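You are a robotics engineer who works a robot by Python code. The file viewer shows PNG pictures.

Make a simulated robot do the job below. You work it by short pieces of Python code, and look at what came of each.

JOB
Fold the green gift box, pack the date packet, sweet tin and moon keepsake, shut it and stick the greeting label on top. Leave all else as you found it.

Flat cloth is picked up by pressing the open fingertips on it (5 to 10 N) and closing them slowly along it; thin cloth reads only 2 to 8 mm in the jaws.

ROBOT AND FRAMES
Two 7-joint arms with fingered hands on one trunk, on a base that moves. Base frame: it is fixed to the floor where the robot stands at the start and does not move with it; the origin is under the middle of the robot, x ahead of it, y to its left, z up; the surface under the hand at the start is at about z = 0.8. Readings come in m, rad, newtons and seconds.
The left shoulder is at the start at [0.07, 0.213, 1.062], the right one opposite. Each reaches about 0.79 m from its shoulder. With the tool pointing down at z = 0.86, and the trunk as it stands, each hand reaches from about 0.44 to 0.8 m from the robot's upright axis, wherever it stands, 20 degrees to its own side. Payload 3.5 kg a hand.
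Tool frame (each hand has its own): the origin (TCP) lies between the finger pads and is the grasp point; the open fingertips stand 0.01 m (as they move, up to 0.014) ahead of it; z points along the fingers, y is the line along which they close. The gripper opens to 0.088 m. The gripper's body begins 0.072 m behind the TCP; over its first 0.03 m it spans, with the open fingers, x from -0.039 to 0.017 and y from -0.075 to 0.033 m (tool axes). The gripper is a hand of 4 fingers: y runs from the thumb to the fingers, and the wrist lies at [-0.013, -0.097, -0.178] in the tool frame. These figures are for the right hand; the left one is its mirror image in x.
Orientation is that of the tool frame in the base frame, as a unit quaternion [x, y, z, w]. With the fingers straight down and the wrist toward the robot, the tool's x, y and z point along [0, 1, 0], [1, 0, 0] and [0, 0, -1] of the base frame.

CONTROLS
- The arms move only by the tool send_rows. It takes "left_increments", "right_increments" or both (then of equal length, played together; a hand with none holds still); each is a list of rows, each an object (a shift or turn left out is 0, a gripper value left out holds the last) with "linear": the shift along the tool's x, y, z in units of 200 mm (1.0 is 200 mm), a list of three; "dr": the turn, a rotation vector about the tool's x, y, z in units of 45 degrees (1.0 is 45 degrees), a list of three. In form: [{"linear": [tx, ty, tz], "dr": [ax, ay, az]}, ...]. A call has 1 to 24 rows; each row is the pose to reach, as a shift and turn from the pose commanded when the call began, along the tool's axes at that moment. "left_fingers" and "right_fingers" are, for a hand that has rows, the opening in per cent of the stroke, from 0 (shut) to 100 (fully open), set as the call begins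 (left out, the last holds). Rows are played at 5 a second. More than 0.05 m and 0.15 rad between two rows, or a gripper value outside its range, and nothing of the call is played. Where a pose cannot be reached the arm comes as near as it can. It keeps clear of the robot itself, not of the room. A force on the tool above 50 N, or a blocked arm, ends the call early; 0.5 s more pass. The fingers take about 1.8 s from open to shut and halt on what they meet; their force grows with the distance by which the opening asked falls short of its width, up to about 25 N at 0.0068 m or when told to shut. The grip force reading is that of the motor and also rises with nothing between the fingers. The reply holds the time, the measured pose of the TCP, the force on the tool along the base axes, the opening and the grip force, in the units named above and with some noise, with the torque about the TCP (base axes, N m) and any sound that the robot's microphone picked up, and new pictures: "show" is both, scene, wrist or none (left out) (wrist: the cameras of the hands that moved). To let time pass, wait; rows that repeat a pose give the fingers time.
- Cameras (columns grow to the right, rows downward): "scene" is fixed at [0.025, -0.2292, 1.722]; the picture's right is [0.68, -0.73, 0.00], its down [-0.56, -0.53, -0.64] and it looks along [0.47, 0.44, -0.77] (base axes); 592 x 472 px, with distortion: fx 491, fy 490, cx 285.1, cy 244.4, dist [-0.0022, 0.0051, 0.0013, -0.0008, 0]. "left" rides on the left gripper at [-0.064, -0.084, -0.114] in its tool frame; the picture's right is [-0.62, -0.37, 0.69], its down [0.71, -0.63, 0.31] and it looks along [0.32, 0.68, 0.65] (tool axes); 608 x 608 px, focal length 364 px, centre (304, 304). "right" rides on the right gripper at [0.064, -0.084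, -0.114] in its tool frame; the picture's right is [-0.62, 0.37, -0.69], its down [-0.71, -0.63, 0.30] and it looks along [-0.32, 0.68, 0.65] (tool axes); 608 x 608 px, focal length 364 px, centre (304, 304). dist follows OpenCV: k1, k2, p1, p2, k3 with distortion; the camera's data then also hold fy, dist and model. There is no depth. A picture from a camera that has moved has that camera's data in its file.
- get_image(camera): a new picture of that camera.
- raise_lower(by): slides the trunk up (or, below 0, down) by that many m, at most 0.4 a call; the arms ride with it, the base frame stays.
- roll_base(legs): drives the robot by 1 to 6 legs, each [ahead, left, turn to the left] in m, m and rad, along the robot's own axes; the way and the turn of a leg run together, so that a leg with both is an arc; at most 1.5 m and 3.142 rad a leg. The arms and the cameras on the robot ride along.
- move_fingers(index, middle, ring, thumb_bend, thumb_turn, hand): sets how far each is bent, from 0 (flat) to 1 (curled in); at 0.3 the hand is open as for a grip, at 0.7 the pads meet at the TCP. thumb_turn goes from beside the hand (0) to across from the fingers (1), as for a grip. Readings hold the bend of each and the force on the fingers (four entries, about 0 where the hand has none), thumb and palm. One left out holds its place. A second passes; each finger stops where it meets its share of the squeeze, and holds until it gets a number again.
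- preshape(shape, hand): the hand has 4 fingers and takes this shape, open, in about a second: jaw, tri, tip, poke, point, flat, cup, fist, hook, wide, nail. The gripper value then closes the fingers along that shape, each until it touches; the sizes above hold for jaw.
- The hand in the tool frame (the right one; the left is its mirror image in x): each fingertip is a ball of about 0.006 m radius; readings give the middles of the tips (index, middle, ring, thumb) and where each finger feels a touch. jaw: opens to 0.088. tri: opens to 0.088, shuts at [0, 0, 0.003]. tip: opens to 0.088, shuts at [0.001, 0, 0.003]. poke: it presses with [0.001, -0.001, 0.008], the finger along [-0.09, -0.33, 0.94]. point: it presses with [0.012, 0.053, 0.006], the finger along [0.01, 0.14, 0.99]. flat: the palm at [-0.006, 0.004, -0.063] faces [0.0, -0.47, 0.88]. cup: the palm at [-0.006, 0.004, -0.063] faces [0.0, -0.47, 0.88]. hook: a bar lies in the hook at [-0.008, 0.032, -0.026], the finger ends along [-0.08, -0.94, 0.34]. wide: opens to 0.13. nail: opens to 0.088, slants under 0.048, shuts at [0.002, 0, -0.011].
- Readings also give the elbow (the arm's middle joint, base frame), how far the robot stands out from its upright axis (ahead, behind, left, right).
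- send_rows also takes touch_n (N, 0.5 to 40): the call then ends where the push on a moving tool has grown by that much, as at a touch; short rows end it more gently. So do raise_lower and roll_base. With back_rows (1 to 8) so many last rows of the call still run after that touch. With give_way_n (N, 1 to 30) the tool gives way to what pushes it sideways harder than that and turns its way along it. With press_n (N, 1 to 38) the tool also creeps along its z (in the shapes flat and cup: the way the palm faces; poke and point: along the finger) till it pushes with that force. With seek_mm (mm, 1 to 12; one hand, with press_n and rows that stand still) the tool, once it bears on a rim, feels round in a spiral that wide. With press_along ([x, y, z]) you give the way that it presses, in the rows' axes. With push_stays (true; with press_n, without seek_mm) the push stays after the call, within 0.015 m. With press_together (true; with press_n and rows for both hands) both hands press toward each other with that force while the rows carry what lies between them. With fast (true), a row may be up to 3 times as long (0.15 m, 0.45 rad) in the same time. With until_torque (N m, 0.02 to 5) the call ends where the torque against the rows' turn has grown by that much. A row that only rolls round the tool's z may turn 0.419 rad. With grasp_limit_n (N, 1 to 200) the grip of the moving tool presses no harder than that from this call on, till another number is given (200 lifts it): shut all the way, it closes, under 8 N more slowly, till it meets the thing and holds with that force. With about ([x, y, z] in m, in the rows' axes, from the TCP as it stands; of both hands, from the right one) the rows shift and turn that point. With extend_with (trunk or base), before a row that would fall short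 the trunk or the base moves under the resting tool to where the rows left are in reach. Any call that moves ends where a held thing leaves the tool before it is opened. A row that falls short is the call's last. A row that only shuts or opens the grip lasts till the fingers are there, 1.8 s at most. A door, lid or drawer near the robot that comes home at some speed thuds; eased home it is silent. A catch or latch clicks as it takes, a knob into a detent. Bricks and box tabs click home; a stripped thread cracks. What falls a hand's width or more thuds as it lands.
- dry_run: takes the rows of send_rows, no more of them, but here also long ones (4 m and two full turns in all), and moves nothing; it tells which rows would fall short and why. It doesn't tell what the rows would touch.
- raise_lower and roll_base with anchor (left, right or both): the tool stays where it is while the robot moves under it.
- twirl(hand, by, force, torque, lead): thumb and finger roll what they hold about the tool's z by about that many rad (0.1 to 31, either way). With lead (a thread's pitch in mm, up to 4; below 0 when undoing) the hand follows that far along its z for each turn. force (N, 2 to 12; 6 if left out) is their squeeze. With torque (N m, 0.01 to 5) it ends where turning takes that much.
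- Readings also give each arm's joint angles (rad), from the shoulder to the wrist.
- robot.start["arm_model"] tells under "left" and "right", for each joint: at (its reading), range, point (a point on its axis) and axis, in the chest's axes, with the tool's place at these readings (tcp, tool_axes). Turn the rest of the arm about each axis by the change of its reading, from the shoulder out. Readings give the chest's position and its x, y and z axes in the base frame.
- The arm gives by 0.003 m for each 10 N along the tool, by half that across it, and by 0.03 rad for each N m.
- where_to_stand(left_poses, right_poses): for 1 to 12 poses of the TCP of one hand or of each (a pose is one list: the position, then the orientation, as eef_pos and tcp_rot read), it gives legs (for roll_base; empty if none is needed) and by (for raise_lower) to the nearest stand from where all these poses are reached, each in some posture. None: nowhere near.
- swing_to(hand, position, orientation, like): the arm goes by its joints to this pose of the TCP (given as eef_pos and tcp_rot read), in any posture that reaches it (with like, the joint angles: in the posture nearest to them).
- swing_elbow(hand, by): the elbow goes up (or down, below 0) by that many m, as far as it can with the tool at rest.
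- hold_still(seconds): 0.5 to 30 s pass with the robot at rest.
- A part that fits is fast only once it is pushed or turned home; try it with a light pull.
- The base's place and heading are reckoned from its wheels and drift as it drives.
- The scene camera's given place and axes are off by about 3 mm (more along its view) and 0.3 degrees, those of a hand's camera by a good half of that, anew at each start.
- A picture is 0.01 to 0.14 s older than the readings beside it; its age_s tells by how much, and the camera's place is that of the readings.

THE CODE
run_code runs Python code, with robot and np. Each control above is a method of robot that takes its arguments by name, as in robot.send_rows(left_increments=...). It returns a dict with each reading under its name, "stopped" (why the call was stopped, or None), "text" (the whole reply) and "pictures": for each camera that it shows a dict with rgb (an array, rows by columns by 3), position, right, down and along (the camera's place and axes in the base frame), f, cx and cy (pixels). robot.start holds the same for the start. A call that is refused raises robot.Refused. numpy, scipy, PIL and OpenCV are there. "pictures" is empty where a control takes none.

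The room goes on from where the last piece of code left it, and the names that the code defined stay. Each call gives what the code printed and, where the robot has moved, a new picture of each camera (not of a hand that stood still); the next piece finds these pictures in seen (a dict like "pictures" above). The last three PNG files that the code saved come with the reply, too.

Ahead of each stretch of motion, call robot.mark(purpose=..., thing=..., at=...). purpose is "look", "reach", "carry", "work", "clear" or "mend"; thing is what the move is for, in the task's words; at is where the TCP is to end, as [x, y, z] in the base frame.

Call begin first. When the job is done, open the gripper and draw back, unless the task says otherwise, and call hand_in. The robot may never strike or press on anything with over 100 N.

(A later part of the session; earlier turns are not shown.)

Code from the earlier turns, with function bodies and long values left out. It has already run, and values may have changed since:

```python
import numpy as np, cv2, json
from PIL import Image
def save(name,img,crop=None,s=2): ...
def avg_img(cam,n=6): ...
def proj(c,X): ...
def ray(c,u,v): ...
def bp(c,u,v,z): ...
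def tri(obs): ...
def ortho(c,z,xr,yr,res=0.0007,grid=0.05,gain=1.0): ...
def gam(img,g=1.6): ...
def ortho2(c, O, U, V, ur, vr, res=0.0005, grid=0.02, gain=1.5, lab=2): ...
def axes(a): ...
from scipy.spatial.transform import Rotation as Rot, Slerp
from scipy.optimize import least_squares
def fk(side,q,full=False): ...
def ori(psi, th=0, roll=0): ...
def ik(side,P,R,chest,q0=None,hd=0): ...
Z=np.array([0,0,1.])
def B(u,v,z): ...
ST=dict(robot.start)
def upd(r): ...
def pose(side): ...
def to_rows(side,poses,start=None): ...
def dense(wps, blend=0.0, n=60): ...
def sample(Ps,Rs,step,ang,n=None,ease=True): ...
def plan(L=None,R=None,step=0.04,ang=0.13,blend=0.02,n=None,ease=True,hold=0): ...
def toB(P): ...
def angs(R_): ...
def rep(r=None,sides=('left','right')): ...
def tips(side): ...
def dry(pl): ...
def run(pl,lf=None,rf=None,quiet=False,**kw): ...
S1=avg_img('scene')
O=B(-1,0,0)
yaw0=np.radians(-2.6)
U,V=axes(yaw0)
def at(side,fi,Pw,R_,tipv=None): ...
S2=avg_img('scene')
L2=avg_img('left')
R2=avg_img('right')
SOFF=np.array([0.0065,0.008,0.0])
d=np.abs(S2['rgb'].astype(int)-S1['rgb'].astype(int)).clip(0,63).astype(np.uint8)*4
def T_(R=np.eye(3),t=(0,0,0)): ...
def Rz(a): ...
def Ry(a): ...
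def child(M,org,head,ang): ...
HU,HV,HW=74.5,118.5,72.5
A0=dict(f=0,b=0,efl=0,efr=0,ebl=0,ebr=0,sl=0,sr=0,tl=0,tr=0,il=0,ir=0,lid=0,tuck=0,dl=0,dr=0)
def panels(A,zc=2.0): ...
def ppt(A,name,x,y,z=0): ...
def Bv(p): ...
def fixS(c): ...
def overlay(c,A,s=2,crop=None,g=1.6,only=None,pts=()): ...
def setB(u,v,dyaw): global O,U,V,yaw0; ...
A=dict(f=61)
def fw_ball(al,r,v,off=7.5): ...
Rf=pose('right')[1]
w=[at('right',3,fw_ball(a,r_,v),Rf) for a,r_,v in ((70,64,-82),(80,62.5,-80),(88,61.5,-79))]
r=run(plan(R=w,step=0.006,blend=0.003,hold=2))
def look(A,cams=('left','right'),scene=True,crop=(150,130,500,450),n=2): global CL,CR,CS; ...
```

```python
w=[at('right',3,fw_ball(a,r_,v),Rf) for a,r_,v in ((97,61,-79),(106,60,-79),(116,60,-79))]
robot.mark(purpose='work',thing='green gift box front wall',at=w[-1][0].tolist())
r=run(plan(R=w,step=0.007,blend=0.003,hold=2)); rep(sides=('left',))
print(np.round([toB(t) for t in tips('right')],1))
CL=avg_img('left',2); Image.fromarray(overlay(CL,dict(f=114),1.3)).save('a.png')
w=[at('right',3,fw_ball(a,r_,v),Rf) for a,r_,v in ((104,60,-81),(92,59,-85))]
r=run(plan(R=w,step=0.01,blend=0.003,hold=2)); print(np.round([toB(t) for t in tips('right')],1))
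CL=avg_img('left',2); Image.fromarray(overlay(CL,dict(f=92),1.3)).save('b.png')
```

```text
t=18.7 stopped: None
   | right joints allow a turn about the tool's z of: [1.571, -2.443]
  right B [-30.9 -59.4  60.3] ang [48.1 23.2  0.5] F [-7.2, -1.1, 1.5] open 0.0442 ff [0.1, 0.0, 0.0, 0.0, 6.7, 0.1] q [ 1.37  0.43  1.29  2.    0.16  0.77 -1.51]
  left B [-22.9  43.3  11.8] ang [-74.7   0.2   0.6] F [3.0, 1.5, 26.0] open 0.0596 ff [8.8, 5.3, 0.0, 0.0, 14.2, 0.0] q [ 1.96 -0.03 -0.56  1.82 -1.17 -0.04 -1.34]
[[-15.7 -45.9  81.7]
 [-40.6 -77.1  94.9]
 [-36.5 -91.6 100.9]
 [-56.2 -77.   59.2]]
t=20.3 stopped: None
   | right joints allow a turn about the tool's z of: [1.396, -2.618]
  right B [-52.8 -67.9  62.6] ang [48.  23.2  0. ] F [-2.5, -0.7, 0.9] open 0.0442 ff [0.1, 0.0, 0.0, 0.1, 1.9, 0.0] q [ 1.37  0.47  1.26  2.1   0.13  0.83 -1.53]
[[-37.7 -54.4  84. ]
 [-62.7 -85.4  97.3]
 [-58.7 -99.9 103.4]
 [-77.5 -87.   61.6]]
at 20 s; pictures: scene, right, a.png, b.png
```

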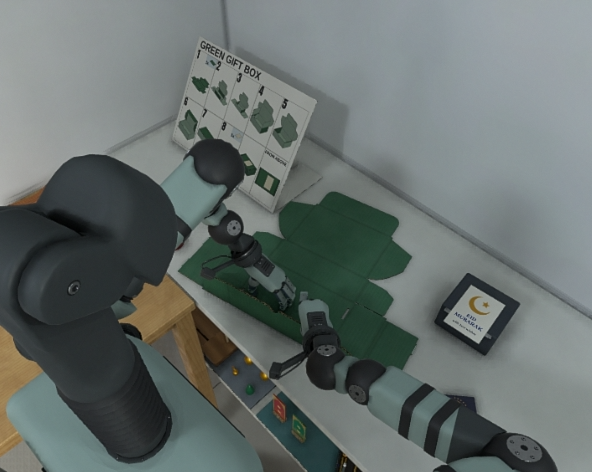

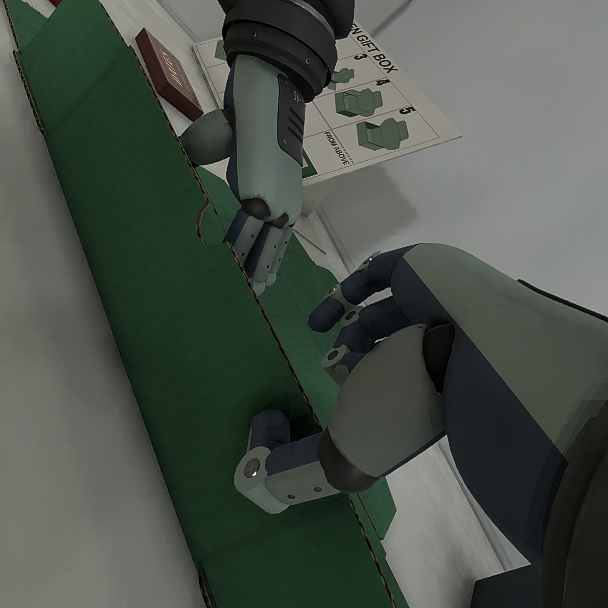

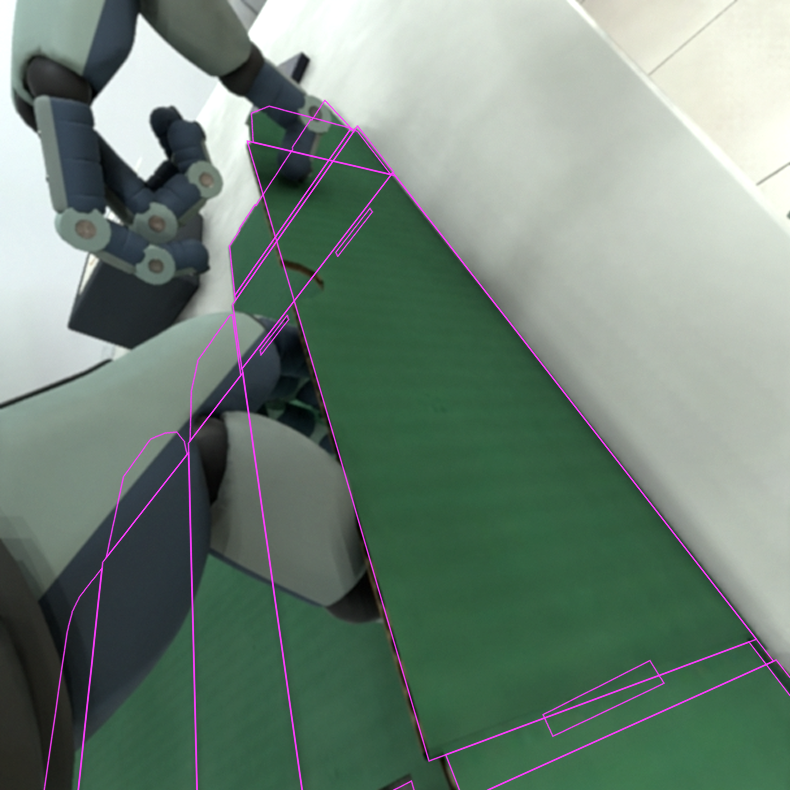

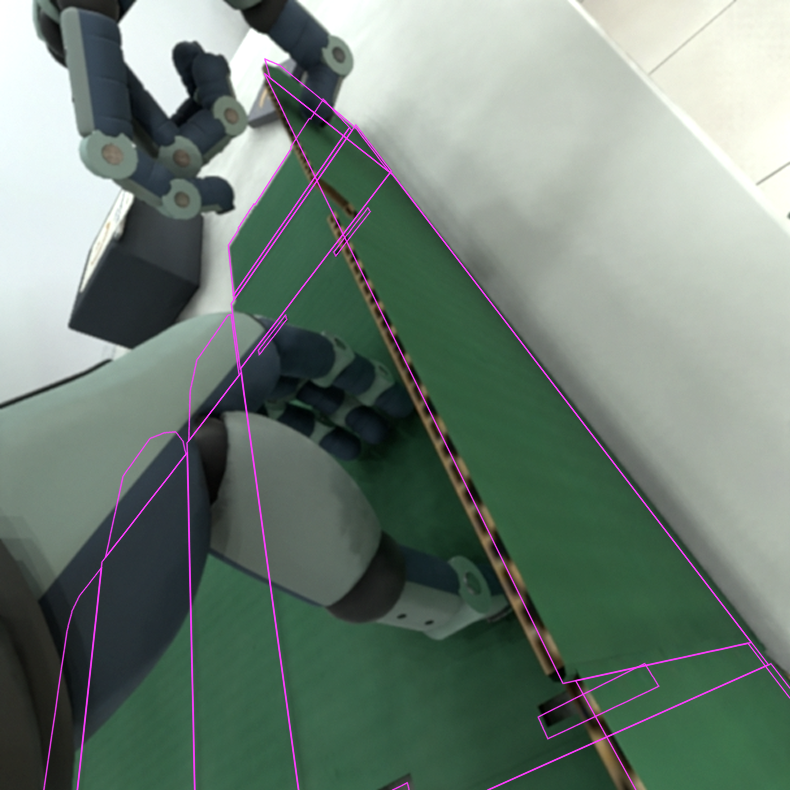

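```python
def oriB(h,th=0,roll=0): return ori(h+np.degrees(yaw0),th,roll)
def ear_ball(name,wall,wa,g,L=50,h=48,off=8.0):
    s=-1 if name in ('efr','ebl') else 1
    return Bv(ppt({wall:wa,name:g},name,L,s*h,-off))
w1=[at('right',3,B(-97,-112,57),oriB(38,22)),at('right',3,B(-99,-160,50),oriB(40,21))]
w2=[at('right',3,ear_ball('efr','f',77+10*np.cos(np.radians(g))*min(1,g/35),g),oriB(40+g*0.37,21)) for g in (10,25,40,55,70,85,100,115,130)]
for p in w2: print(np.round(toB(p[0]+p[1]@np.array(ST['right_fingertips'][3])),1))
pl=plan(R=w1,step=0.02,blend=0.008); print(dry({'right':w1+w2}).split('\n')[0])
robot.mark(purpose='reach',thing='green gift box right front ear',at=w1[-1][0].tolist())
r=run(pl)
CL=avg_img('left',2); Image.fromarray(overlay(CL,dict(f=76),1.5)).save('a.png')
```

```text
[ -82.2 -165.1   49.4]
[ -66.2 -163.2   51.3]
[ -53.1 -157.9   52.2]
[ -44.5 -149.7   54.2]
[ -38.9 -139.1   56.7]
[ -36.6 -126.8   59.2]
[ -37.7 -113.7   61.3]
[ -42.2 -100.6   62.3]
[-49.5 -88.5  61.7]
every row is in reach
t=22.4 stopped: None
   | right joints allow a turn about the tool's z of: [0.524, -2.618]
  right B [ -73.1 -141.2   48.5] ang [49.7 21.   0.3] F [-0.2, -0.5, 0.1] open 0.044 ff [0.1, 0.0, 0.0, 0.0, 0.6, 0.0] q [ 1.38  0.74  1.18  2.21  0.06  0.68 -1.67]
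at 22 s; pictures: scene, right, a.png
```

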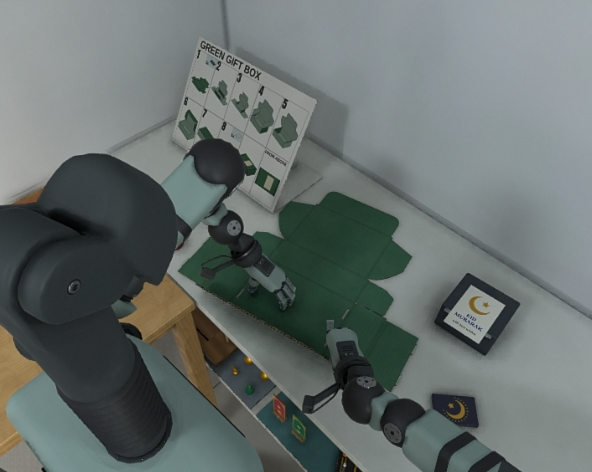

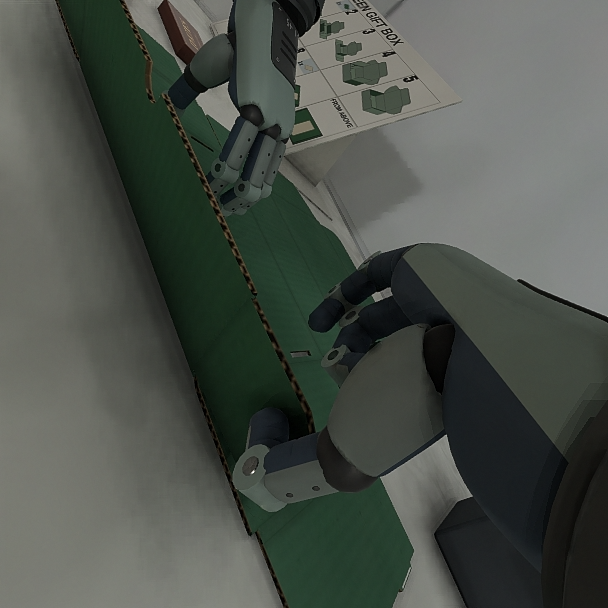

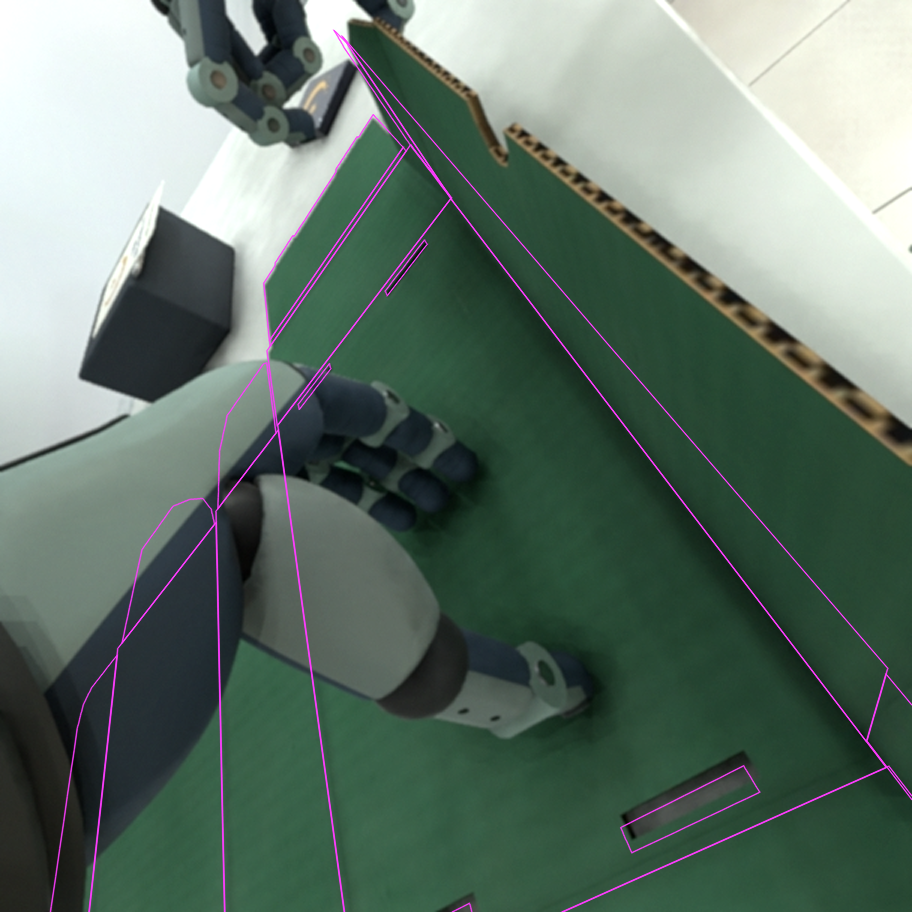

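```python
RL=oriB(-85)
robot.mark(purpose='reach',thing='green gift box',at=B(17,43,14).tolist())
pl=plan(L=[(B(-21,43,24),RL),(B(10,43,25),RL),(B(17,43,17),RL)],R=[at('right',3,B(-116,-135,52),oriB(39,22)),at('right',3,B(-118,-85,54),oriB(38,22))],step=0.015,blend=0.006)
r=run(pl)
robot.mark(purpose='work',thing='green gift box',at=B(17,43,12).tolist())
def press(side,n,dz=(3,6,8,9,9),**kw):
    P_,R_=pose(side)
    return run({side:[(P_-Z*d/1000,R_) for d in dz]},press_n=n,push_stays=True,press_along=(R_.T@-Z).tolist(),**kw)
r=press('left',26)
print(np.round([toB(t) for t in tips('left')],1))
CL=avg_img('left',2); Image.fromarray(overlay(CL,dict(f=58),1.5)).save('a.png')
CR=avg_img('right',2); Image.fromarray(overlay(CR,dict(f=58),1.5)).save('b.png')
```

```text
t=24.3 stopped: None
   | left joints allow a turn about the tool's z of: [2.443, -1.396]
   | right joints allow a turn about the tool's z of: [1.222, -2.618]
  left B [12.9 43.6 12.2] ang [-75.9   0.2  -0.3] F [-6.0, 0.1, 14.8] open 0.0614 ff [2.2, 9.0, 0.0, 0.0, 2.9, 0.0] q [ 1.92  0.01 -0.53  1.62 -1.15 -0.13 -1.22]
  right B [-93.7 -63.9  53.8] ang [48.3 21.8 -0.2] F [0.5, 0.1, -0.6] open 0.044 ff [0.0, 0.0, 0.1, 0.0, 0.0, 0.0] q [ 1.31  0.48  1.23  2.2   0.07  0.95 -1.61]
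t=25.8 stopped: None
   | left joints allow a turn about the tool's z of: [2.443, -1.571]
  left B [13.3 43.1 12.2] ang [-75.9   0.3  -0. ] F [-9.7, 1.6, 27.6] open 0.06 ff [0.0, 21.4, 0.0, 0.0, 6.4, 0.0] q [ 1.92  0.02 -0.52  1.6  -1.15 -0.13 -1.22]
[[11.3  5.8  8.8]
 [25.5  8.6  9.2]
 [39.7  6.9 12.1]
 [10.9 81.4 10.7]]
at 26 s; pictures: scene, right, left, a.png, b.png
```

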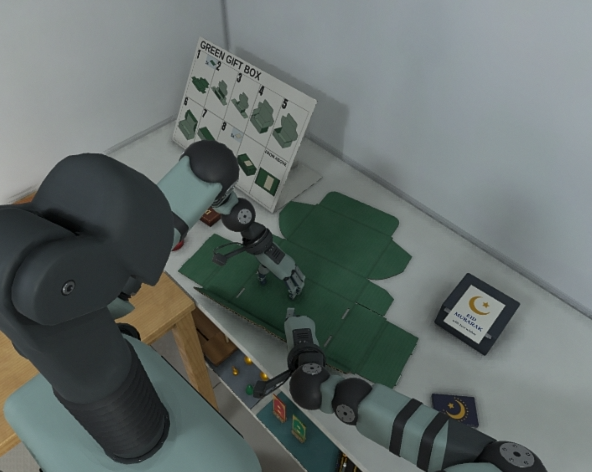

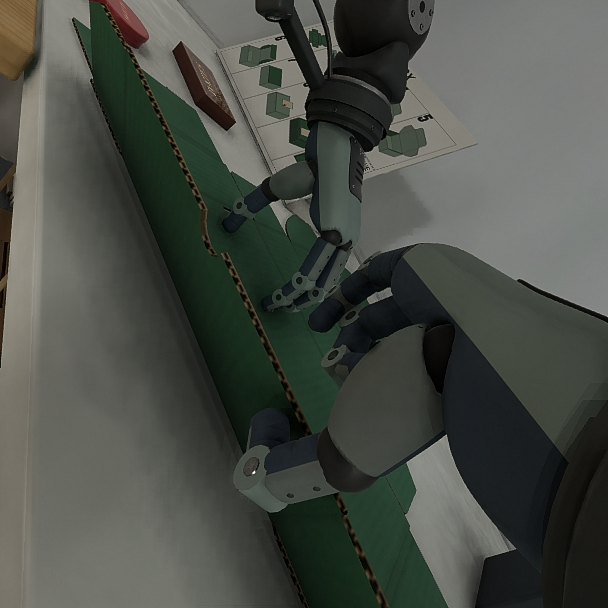

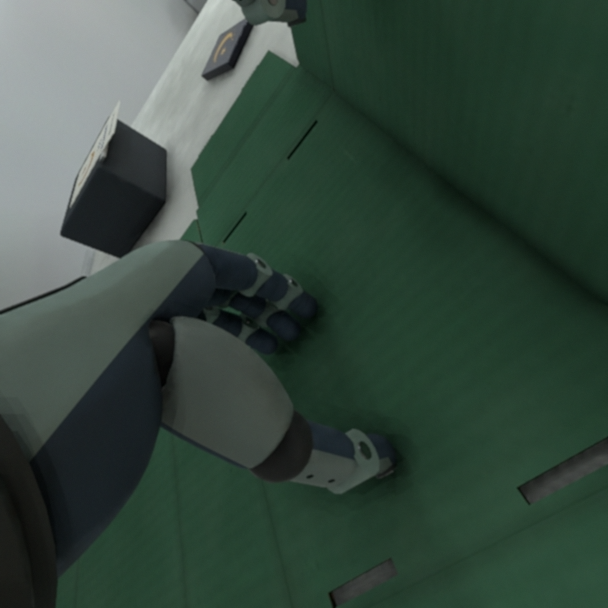

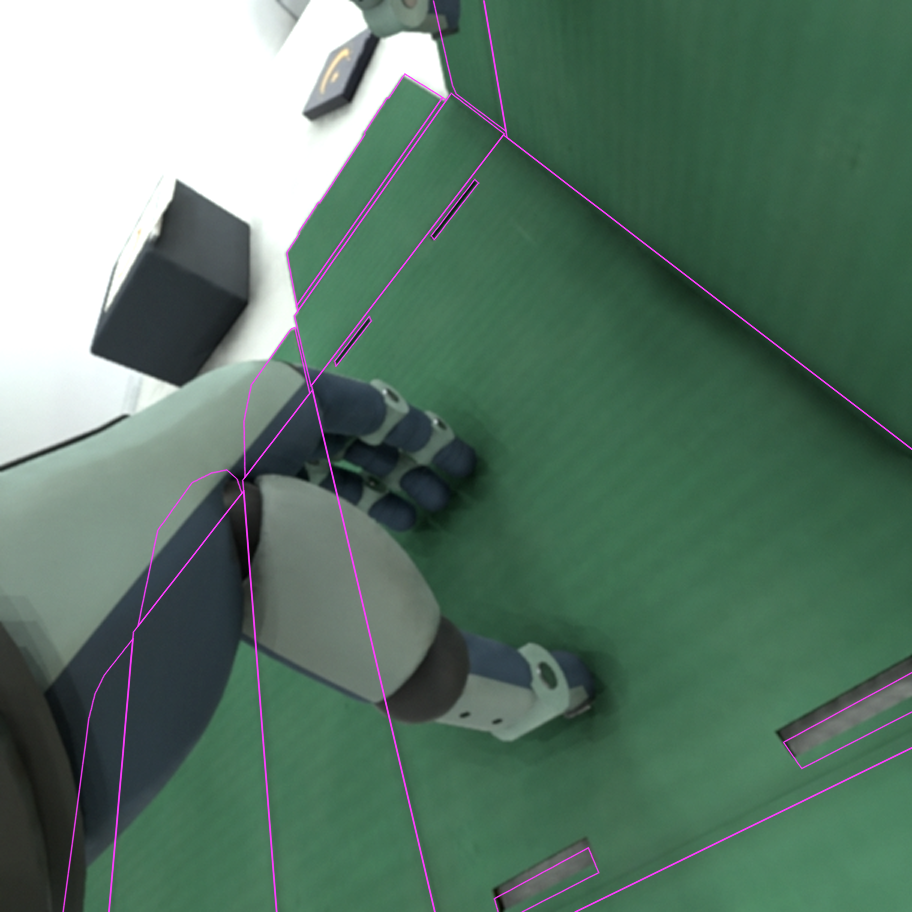

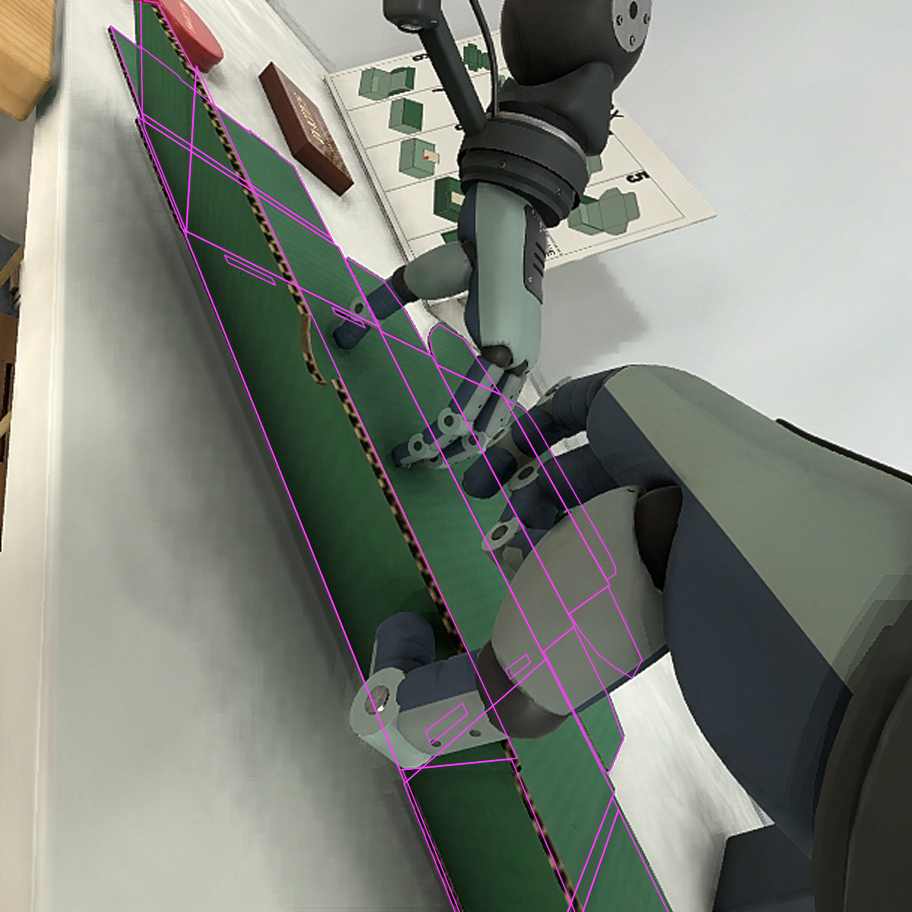

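```python
def cmd_pose(side):
    P_,R_=pose(side); F=np.array(ST[side+'_force'],float); Fl=R_.T@F
    if np.linalg.norm(F)<2.0: return P_,R_
    return P_-R_@(Fl*np.array([0.00015,0.00015,0.0003])),R_
_to_rows=to_rows
def to_rows(side,poses,start=None):
    return _to_rows(side,poses,cmd_pose(side) if start is None else start)
Rf=oriB(38,22)
w=[at('right',3,fw_ball(a,r_,-82),Rf) for a,r_ in ((60,64),(75,63),(90,62),(105,61),(120,60),(135,60),(149,60))]
robot.mark(purpose='work',thing='green gift box front wall',at=w[-1][0].tolist())
r=run(plan(R=w,step=0.01,blend=0.005,hold=2)); rep(sides=('left',))
print(np.round([toB(t) for t in tips('right')],1))
r=upd(robot.hold_still(seconds=1.0)); rep(r)
CL=avg_img('left',2); Image.fromarray(overlay(CL,dict(f=147),1.5)).save('a.png')
```

```text
t=29.1 stopped: None
   | right joints allow a turn about the tool's z of: [1.92, -2.443]
  right B [ -7.3 -62.   46.5] ang [47.9 21.8  0.2] F [-10.5, -4.0, 8.4] open 0.0439 ff [0.0, 0.0, 0.0, 0.0, 13.8, 0.0] q [ 1.34  0.4   1.31  1.87  0.19  0.68 -1.53]
  left B [15.3 41.8 12.1] ang [-75.5   0.5   0.5] F [-0.2, 2.7, 25.2] open 0.0592 ff [0.0, 18.8, 0.0, 0.0, 6.5, 0.1] q [ 1.91  0.02 -0.52  1.6  -1.15 -0.12 -1.22]
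[[  8.3 -48.2  67.4]
 [-16.5 -79.   81.6]
 [-12.3 -93.4  87.8]
 [-32.4 -81.5  47.3]]
t=30.1 stopped: None
  left B [16.2 41.6 12.6] ang [-75.3   0.4   0.5] F [1.9, 1.1, 24.9] open 0.0618 ff [0.1, 17.8, 0.0, 0.0, 7.5, 0.0] q [ 1.91  0.02 -0.52  1.6  -1.15 -0.12 -1.21]
  right B [ -7.  -61.8  46.5] ang [47.9 21.8  0.2] F [-10.0, -5.2, 10.4] open 0.0436 ff [0.0, 0.1, 0.0, 0.0, 15.0, 0.0] q [ 1.34  0.4   1.31  1.87  0.19  0.68 -1.53]
at 30 s; pictures: scene, right, a.png
```

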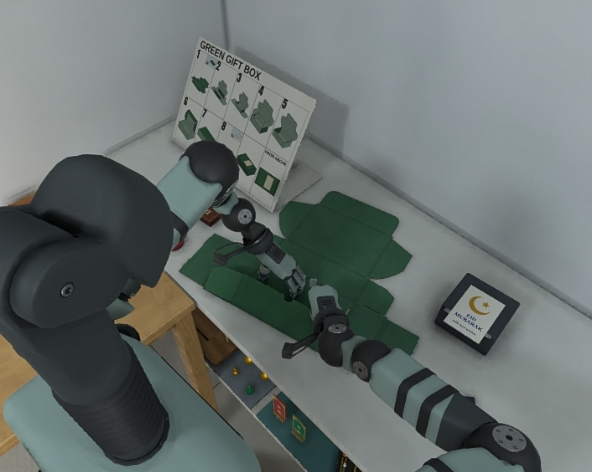

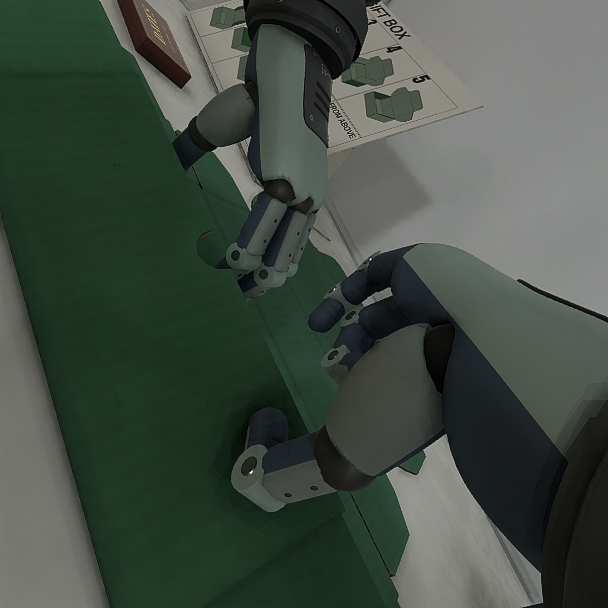

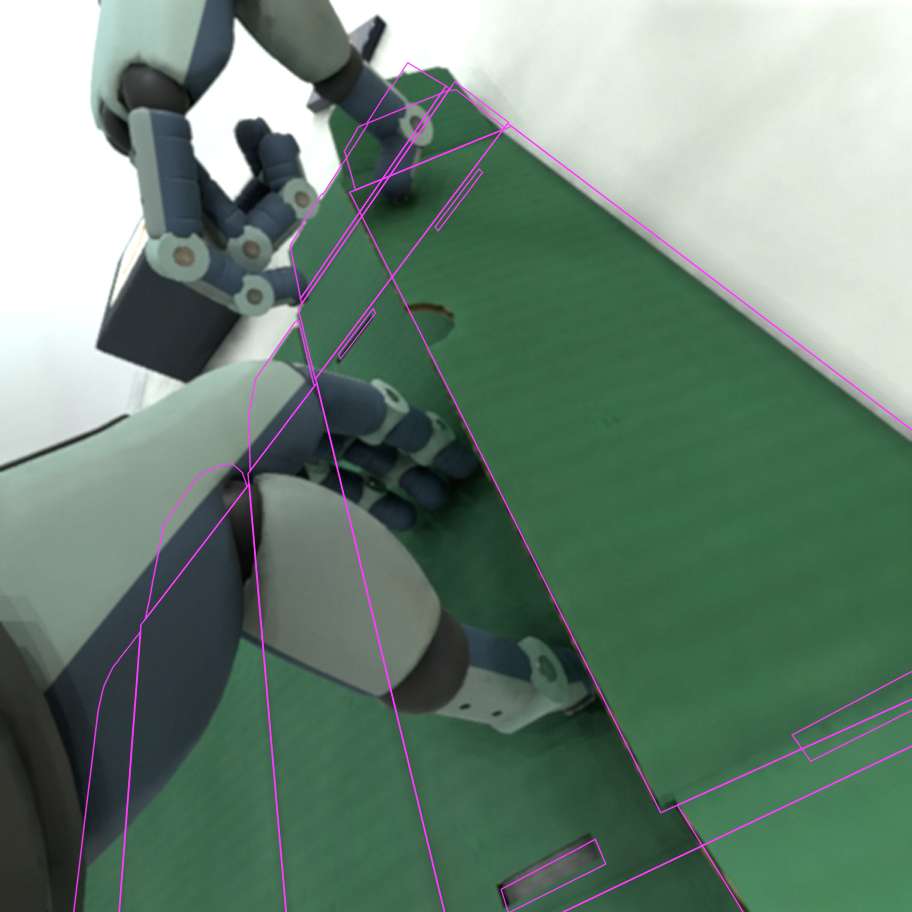

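```python
setB(2.0,0,0)
w=[at('right',3,fw_ball(a,r_,v),Rf) for a,r_,v in ((125,61,-82),(105,60,-86),(85,58,-95))]+[at('right',3,B(-104,-125,54),oriB(39,22)),at('right',3,B(-108,-162,50),oriB(40,21))]
robot.mark(purpose='reach',thing='green gift box right front ear',at=w[-1][0].tolist())
r=run(plan(R=w,step=0.018,blend=0.008,hold=1))
print(np.round([toB(t) for t in tips('right')],1))
CL=avg_img('left',2); Image.fromarray(overlay(CL,dict(f=72),1.5)).save('a.png')
CR=avg_img('right',2); Image.fromarray(overlay(CR,dict(f=72),1.5)).save('b.png')
```

```text
O [0.4653 0.1597 0.8   ] yaw 9.9
t=32.3 stopped: None
   | right joints allow a turn about the tool's z of: [1.571, -2.618]
  right B [ -80.8 -145.1   47.6] ang [49.7 21.4 -0.1] F [0.0, -0.2, 0.7] open 0.0438 ff [0.0, 0.0, 0.0, 0.1, 0.1, 0.1] q [ 1.36  0.76  1.18  2.23  0.03  0.68 -1.72]
[[ -65.7 -130.6   68.3]
 [ -89.4 -162.1   82.9]
 [ -84.8 -176.3   89.2]
 [-104.2 -163.8   48.3]]
at 32 s; pictures: scene, right, a.png, b.png
```

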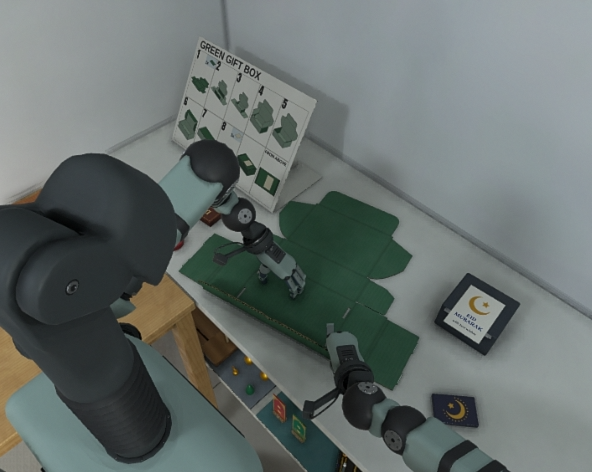

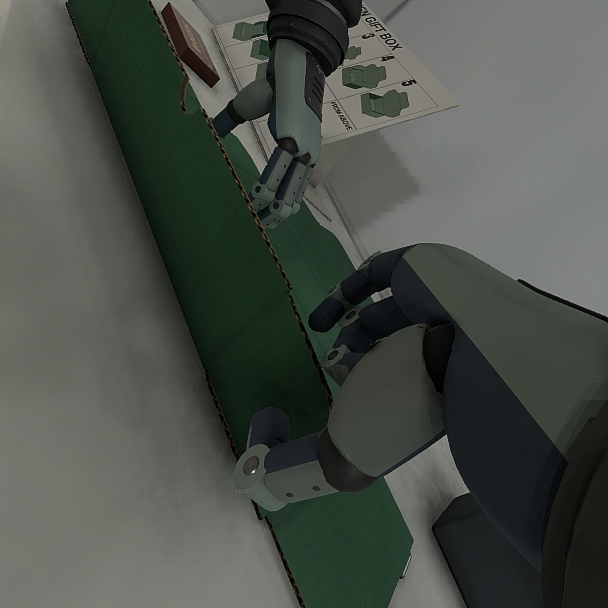

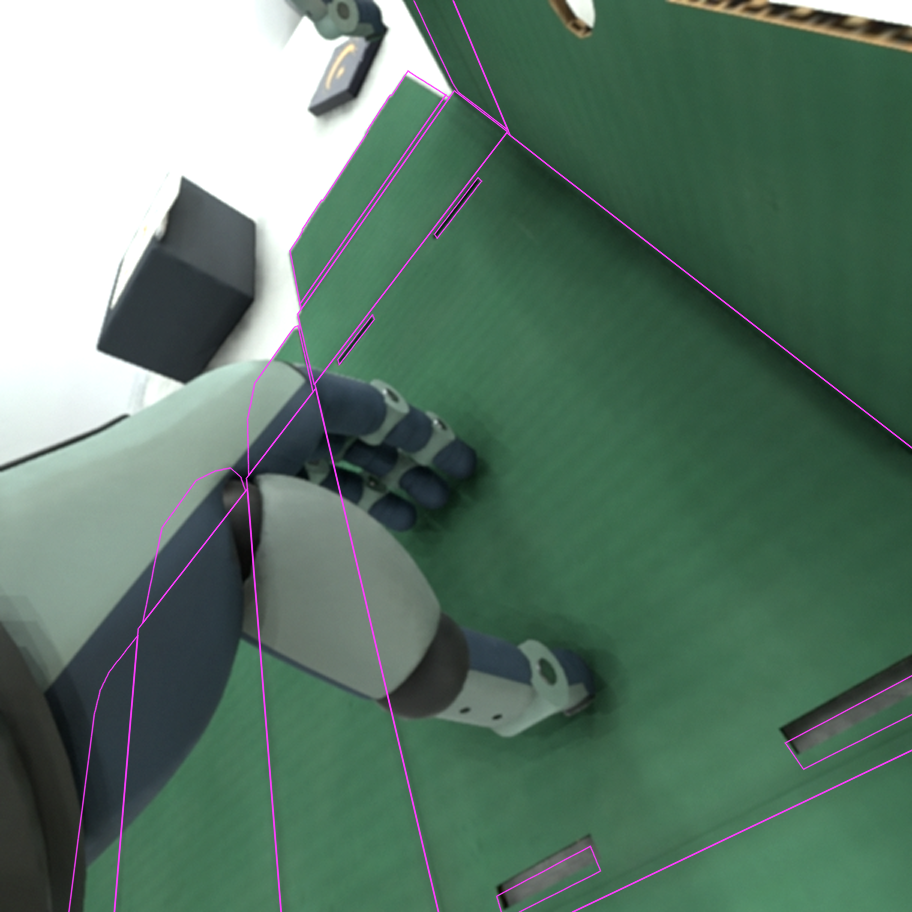

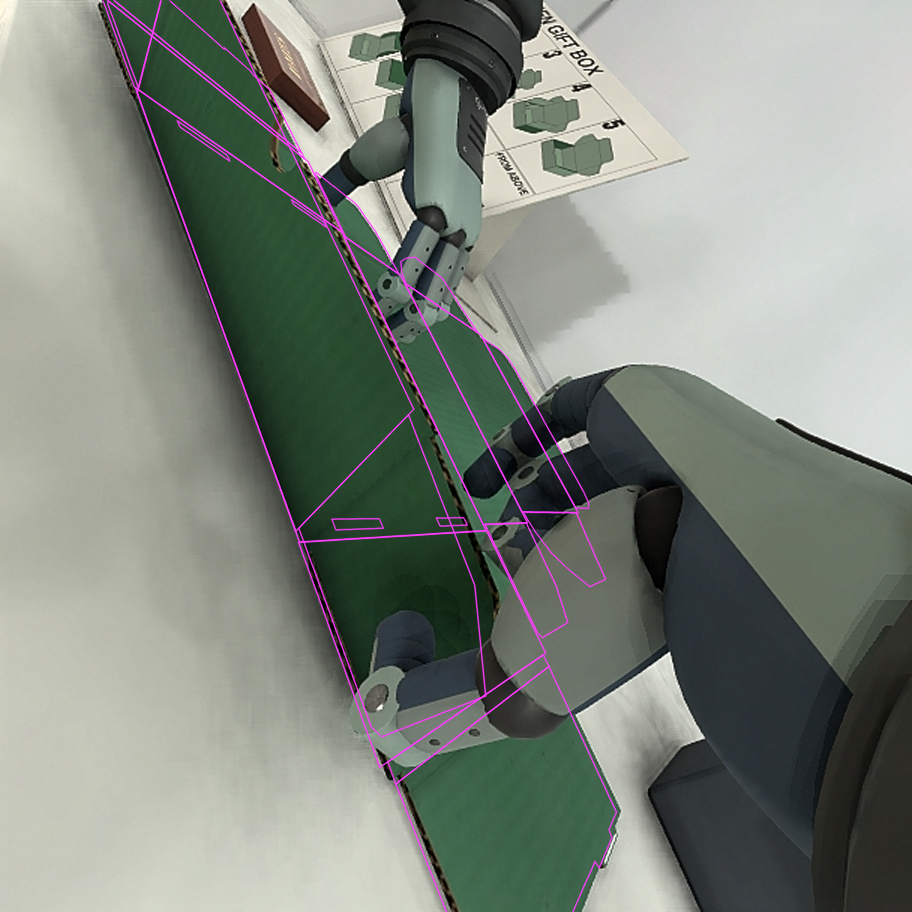

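```python
def edge_err(c,A,name,p0,p1,pix):
    M=panels(A)[name][0]
    a=Bv((M@np.array([*p0,0,1]))[:3]); b=Bv((M@np.array([*p1,0,1]))[:3])
    n=np.cross(a-c['position'],b-c['position']); n/=np.linalg.norm(n)
    return np.array([ray(c,u,v)@n for u,v in pix])*c['f']
def fit_angle(c,A,key,name,p0,p1,pix,g0):
    s=least_squares(lambda x:edge_err(c,{**A,key:x[0]},name,p0,p1,pix),[g0]); return round(s.x[0],1),np.round(s.fun,1)
print(fit_angle(CL,{},'f','f',(72.5,-100),(72.5,100),np.array([(730,9),(905,41)])/1.5,78))
print(fit_angle(CR,{},'f','f',(72.5,-100),(72.5,100),np.array([(330,222),(420,402)])/1.5,78))
```

```text
(np.float64(75.7), array([-1. ,  0.8]))
(np.float64(75.6), array([ 1.2, -0.9]))
at 32 s; pictures: none, as the robot has not moved
```

```python
def wall_at(g,rest): return rest+10*np.cos(np.radians(g))*min(1,max(g,0)/45)
w2=[at('right',3,ear_ball('efr','f',wall_at(g,75.6),g,L=54,h=43),oriB(40+g*0.33,22)) for g in (0,15,30,45,60,75,90,105,120,135,152)]
for p in w2[::2]: print(np.round(toB(p[0]+p[1]@np.array(ST['right_fingertips'][3])),1))
pl=plan(R=w2,step=0.011,blend=0.006,hold=3); print(len(pl['right']),dry({'right':w2}).split('\n')[0])
robot.mark(purpose='work',thing='green gift box right front ear',at=w2[-1][0].tolist())
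r=run(pl); print(np.round([toB(t) for t in tips('right')],1))
A=dict(f=66,efr=150)
CL=avg_img('left',2); Image.fromarray(overlay(CL,A,1.5)).save('a.png')
CR=avg_img('right',2); Image.fromarray(overlay(CR,A,1.5)).save('b.png')
```

```text
[ -92.9 -168.5   41.7]
[ -61.1 -165.3   47.5]
[ -39.3 -148.4   51.4]
[ -32.9 -122.5   57.1]
[-40.9 -94.4  59.4]
[-61.7 -70.6  54.3]
20 every row is in reach
t=36.7 stopped: None
   | right joints allow a turn about the tool's z of: [2.967, -1.745]
  right B [-63.  -39.7  54.3] ang [100.4  22.1   0.1] F [0.4, -0.2, 0.5] open 0.0432 ff [0.1, 0.0, 0.0, 0.0, 0.5, 0.0] q [ 1.51  0.35  1.19  1.63  0.22 -0.36 -1.9 ]
[[-64.6 -19.1  75.3]
 [-55.2 -57.6  89.3]
 [-41.3 -63.1  95.5]
 [-63.3 -69.6  53.6]]
at 37 s; pictures: scene, right, a.png, b.png
```

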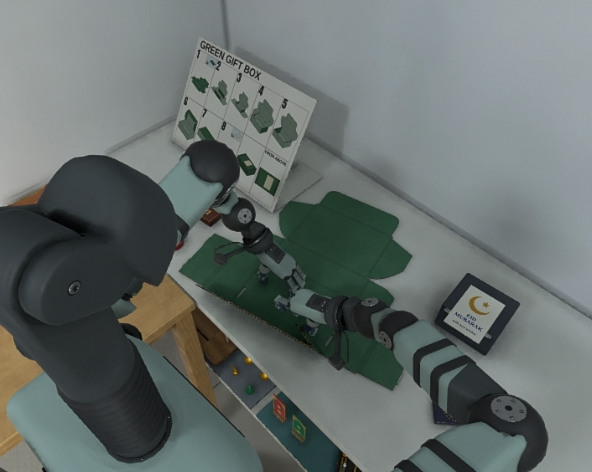

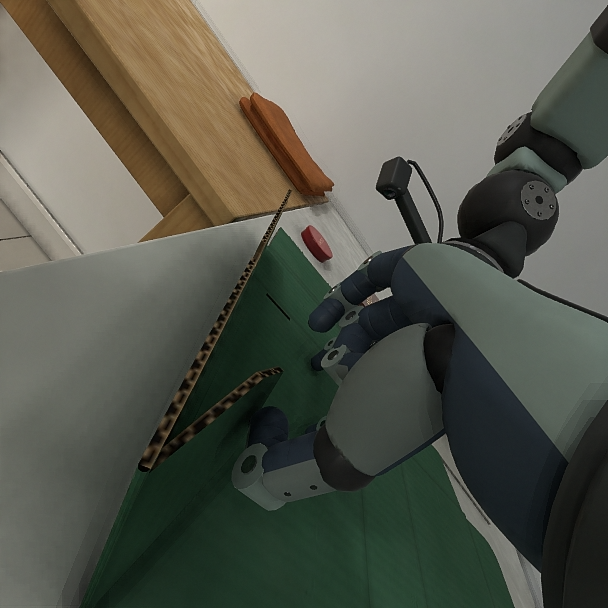

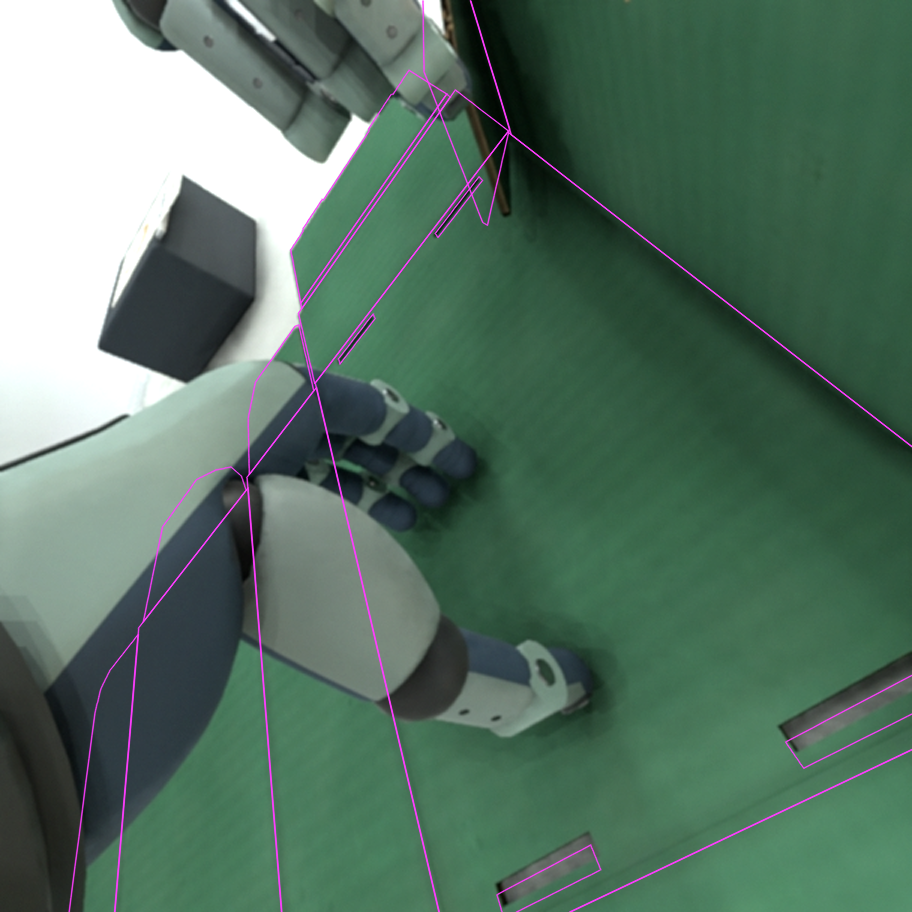

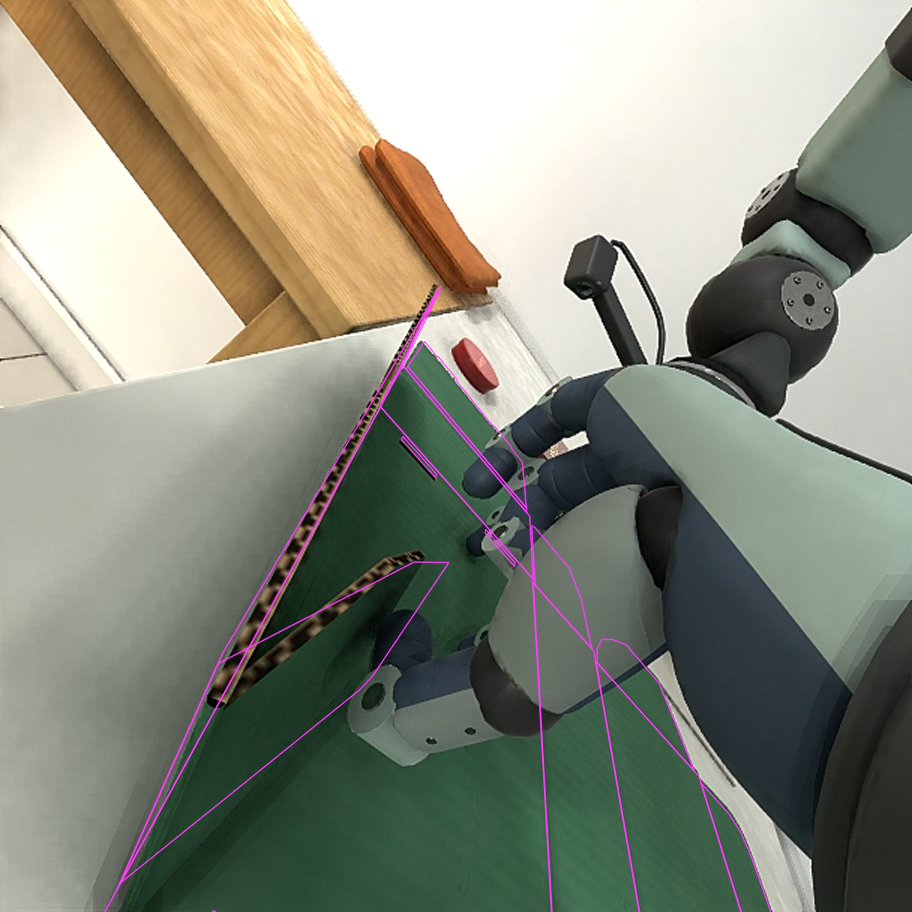

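```python
w=[at('right',3,B(*p),oriB(h,22)) for p,h in (((-42,-88,58),88),((-28,-118,60),85),((-24,-155,66),80),((-5,-215,105),70))]
robot.mark(purpose='clear',thing='green gift box right front ear',at=w[-1][0].tolist())
r=run(plan(R=w,step=0.022,blend=0.012))
A=dict(f=74,efr=88)
look(A)
```

```text
t=39.1 stopped: None
   | right joints allow a turn about the tool's z of: [4.887, -2.443]
  right B [   5.5 -188.5  106.5] ang [79.9 21.9 -0.2] F [-0.5, 0.0, 0.3] open 0.0441 ff [0.1, 0.0, 0.0, 0.0, 0.0, 0.1] q [ 1.62  0.72  1.22  1.69  0.26 -0.36 -1.81]
at 39 s; pictures: scene, right, a.png, b.png, c.png
```

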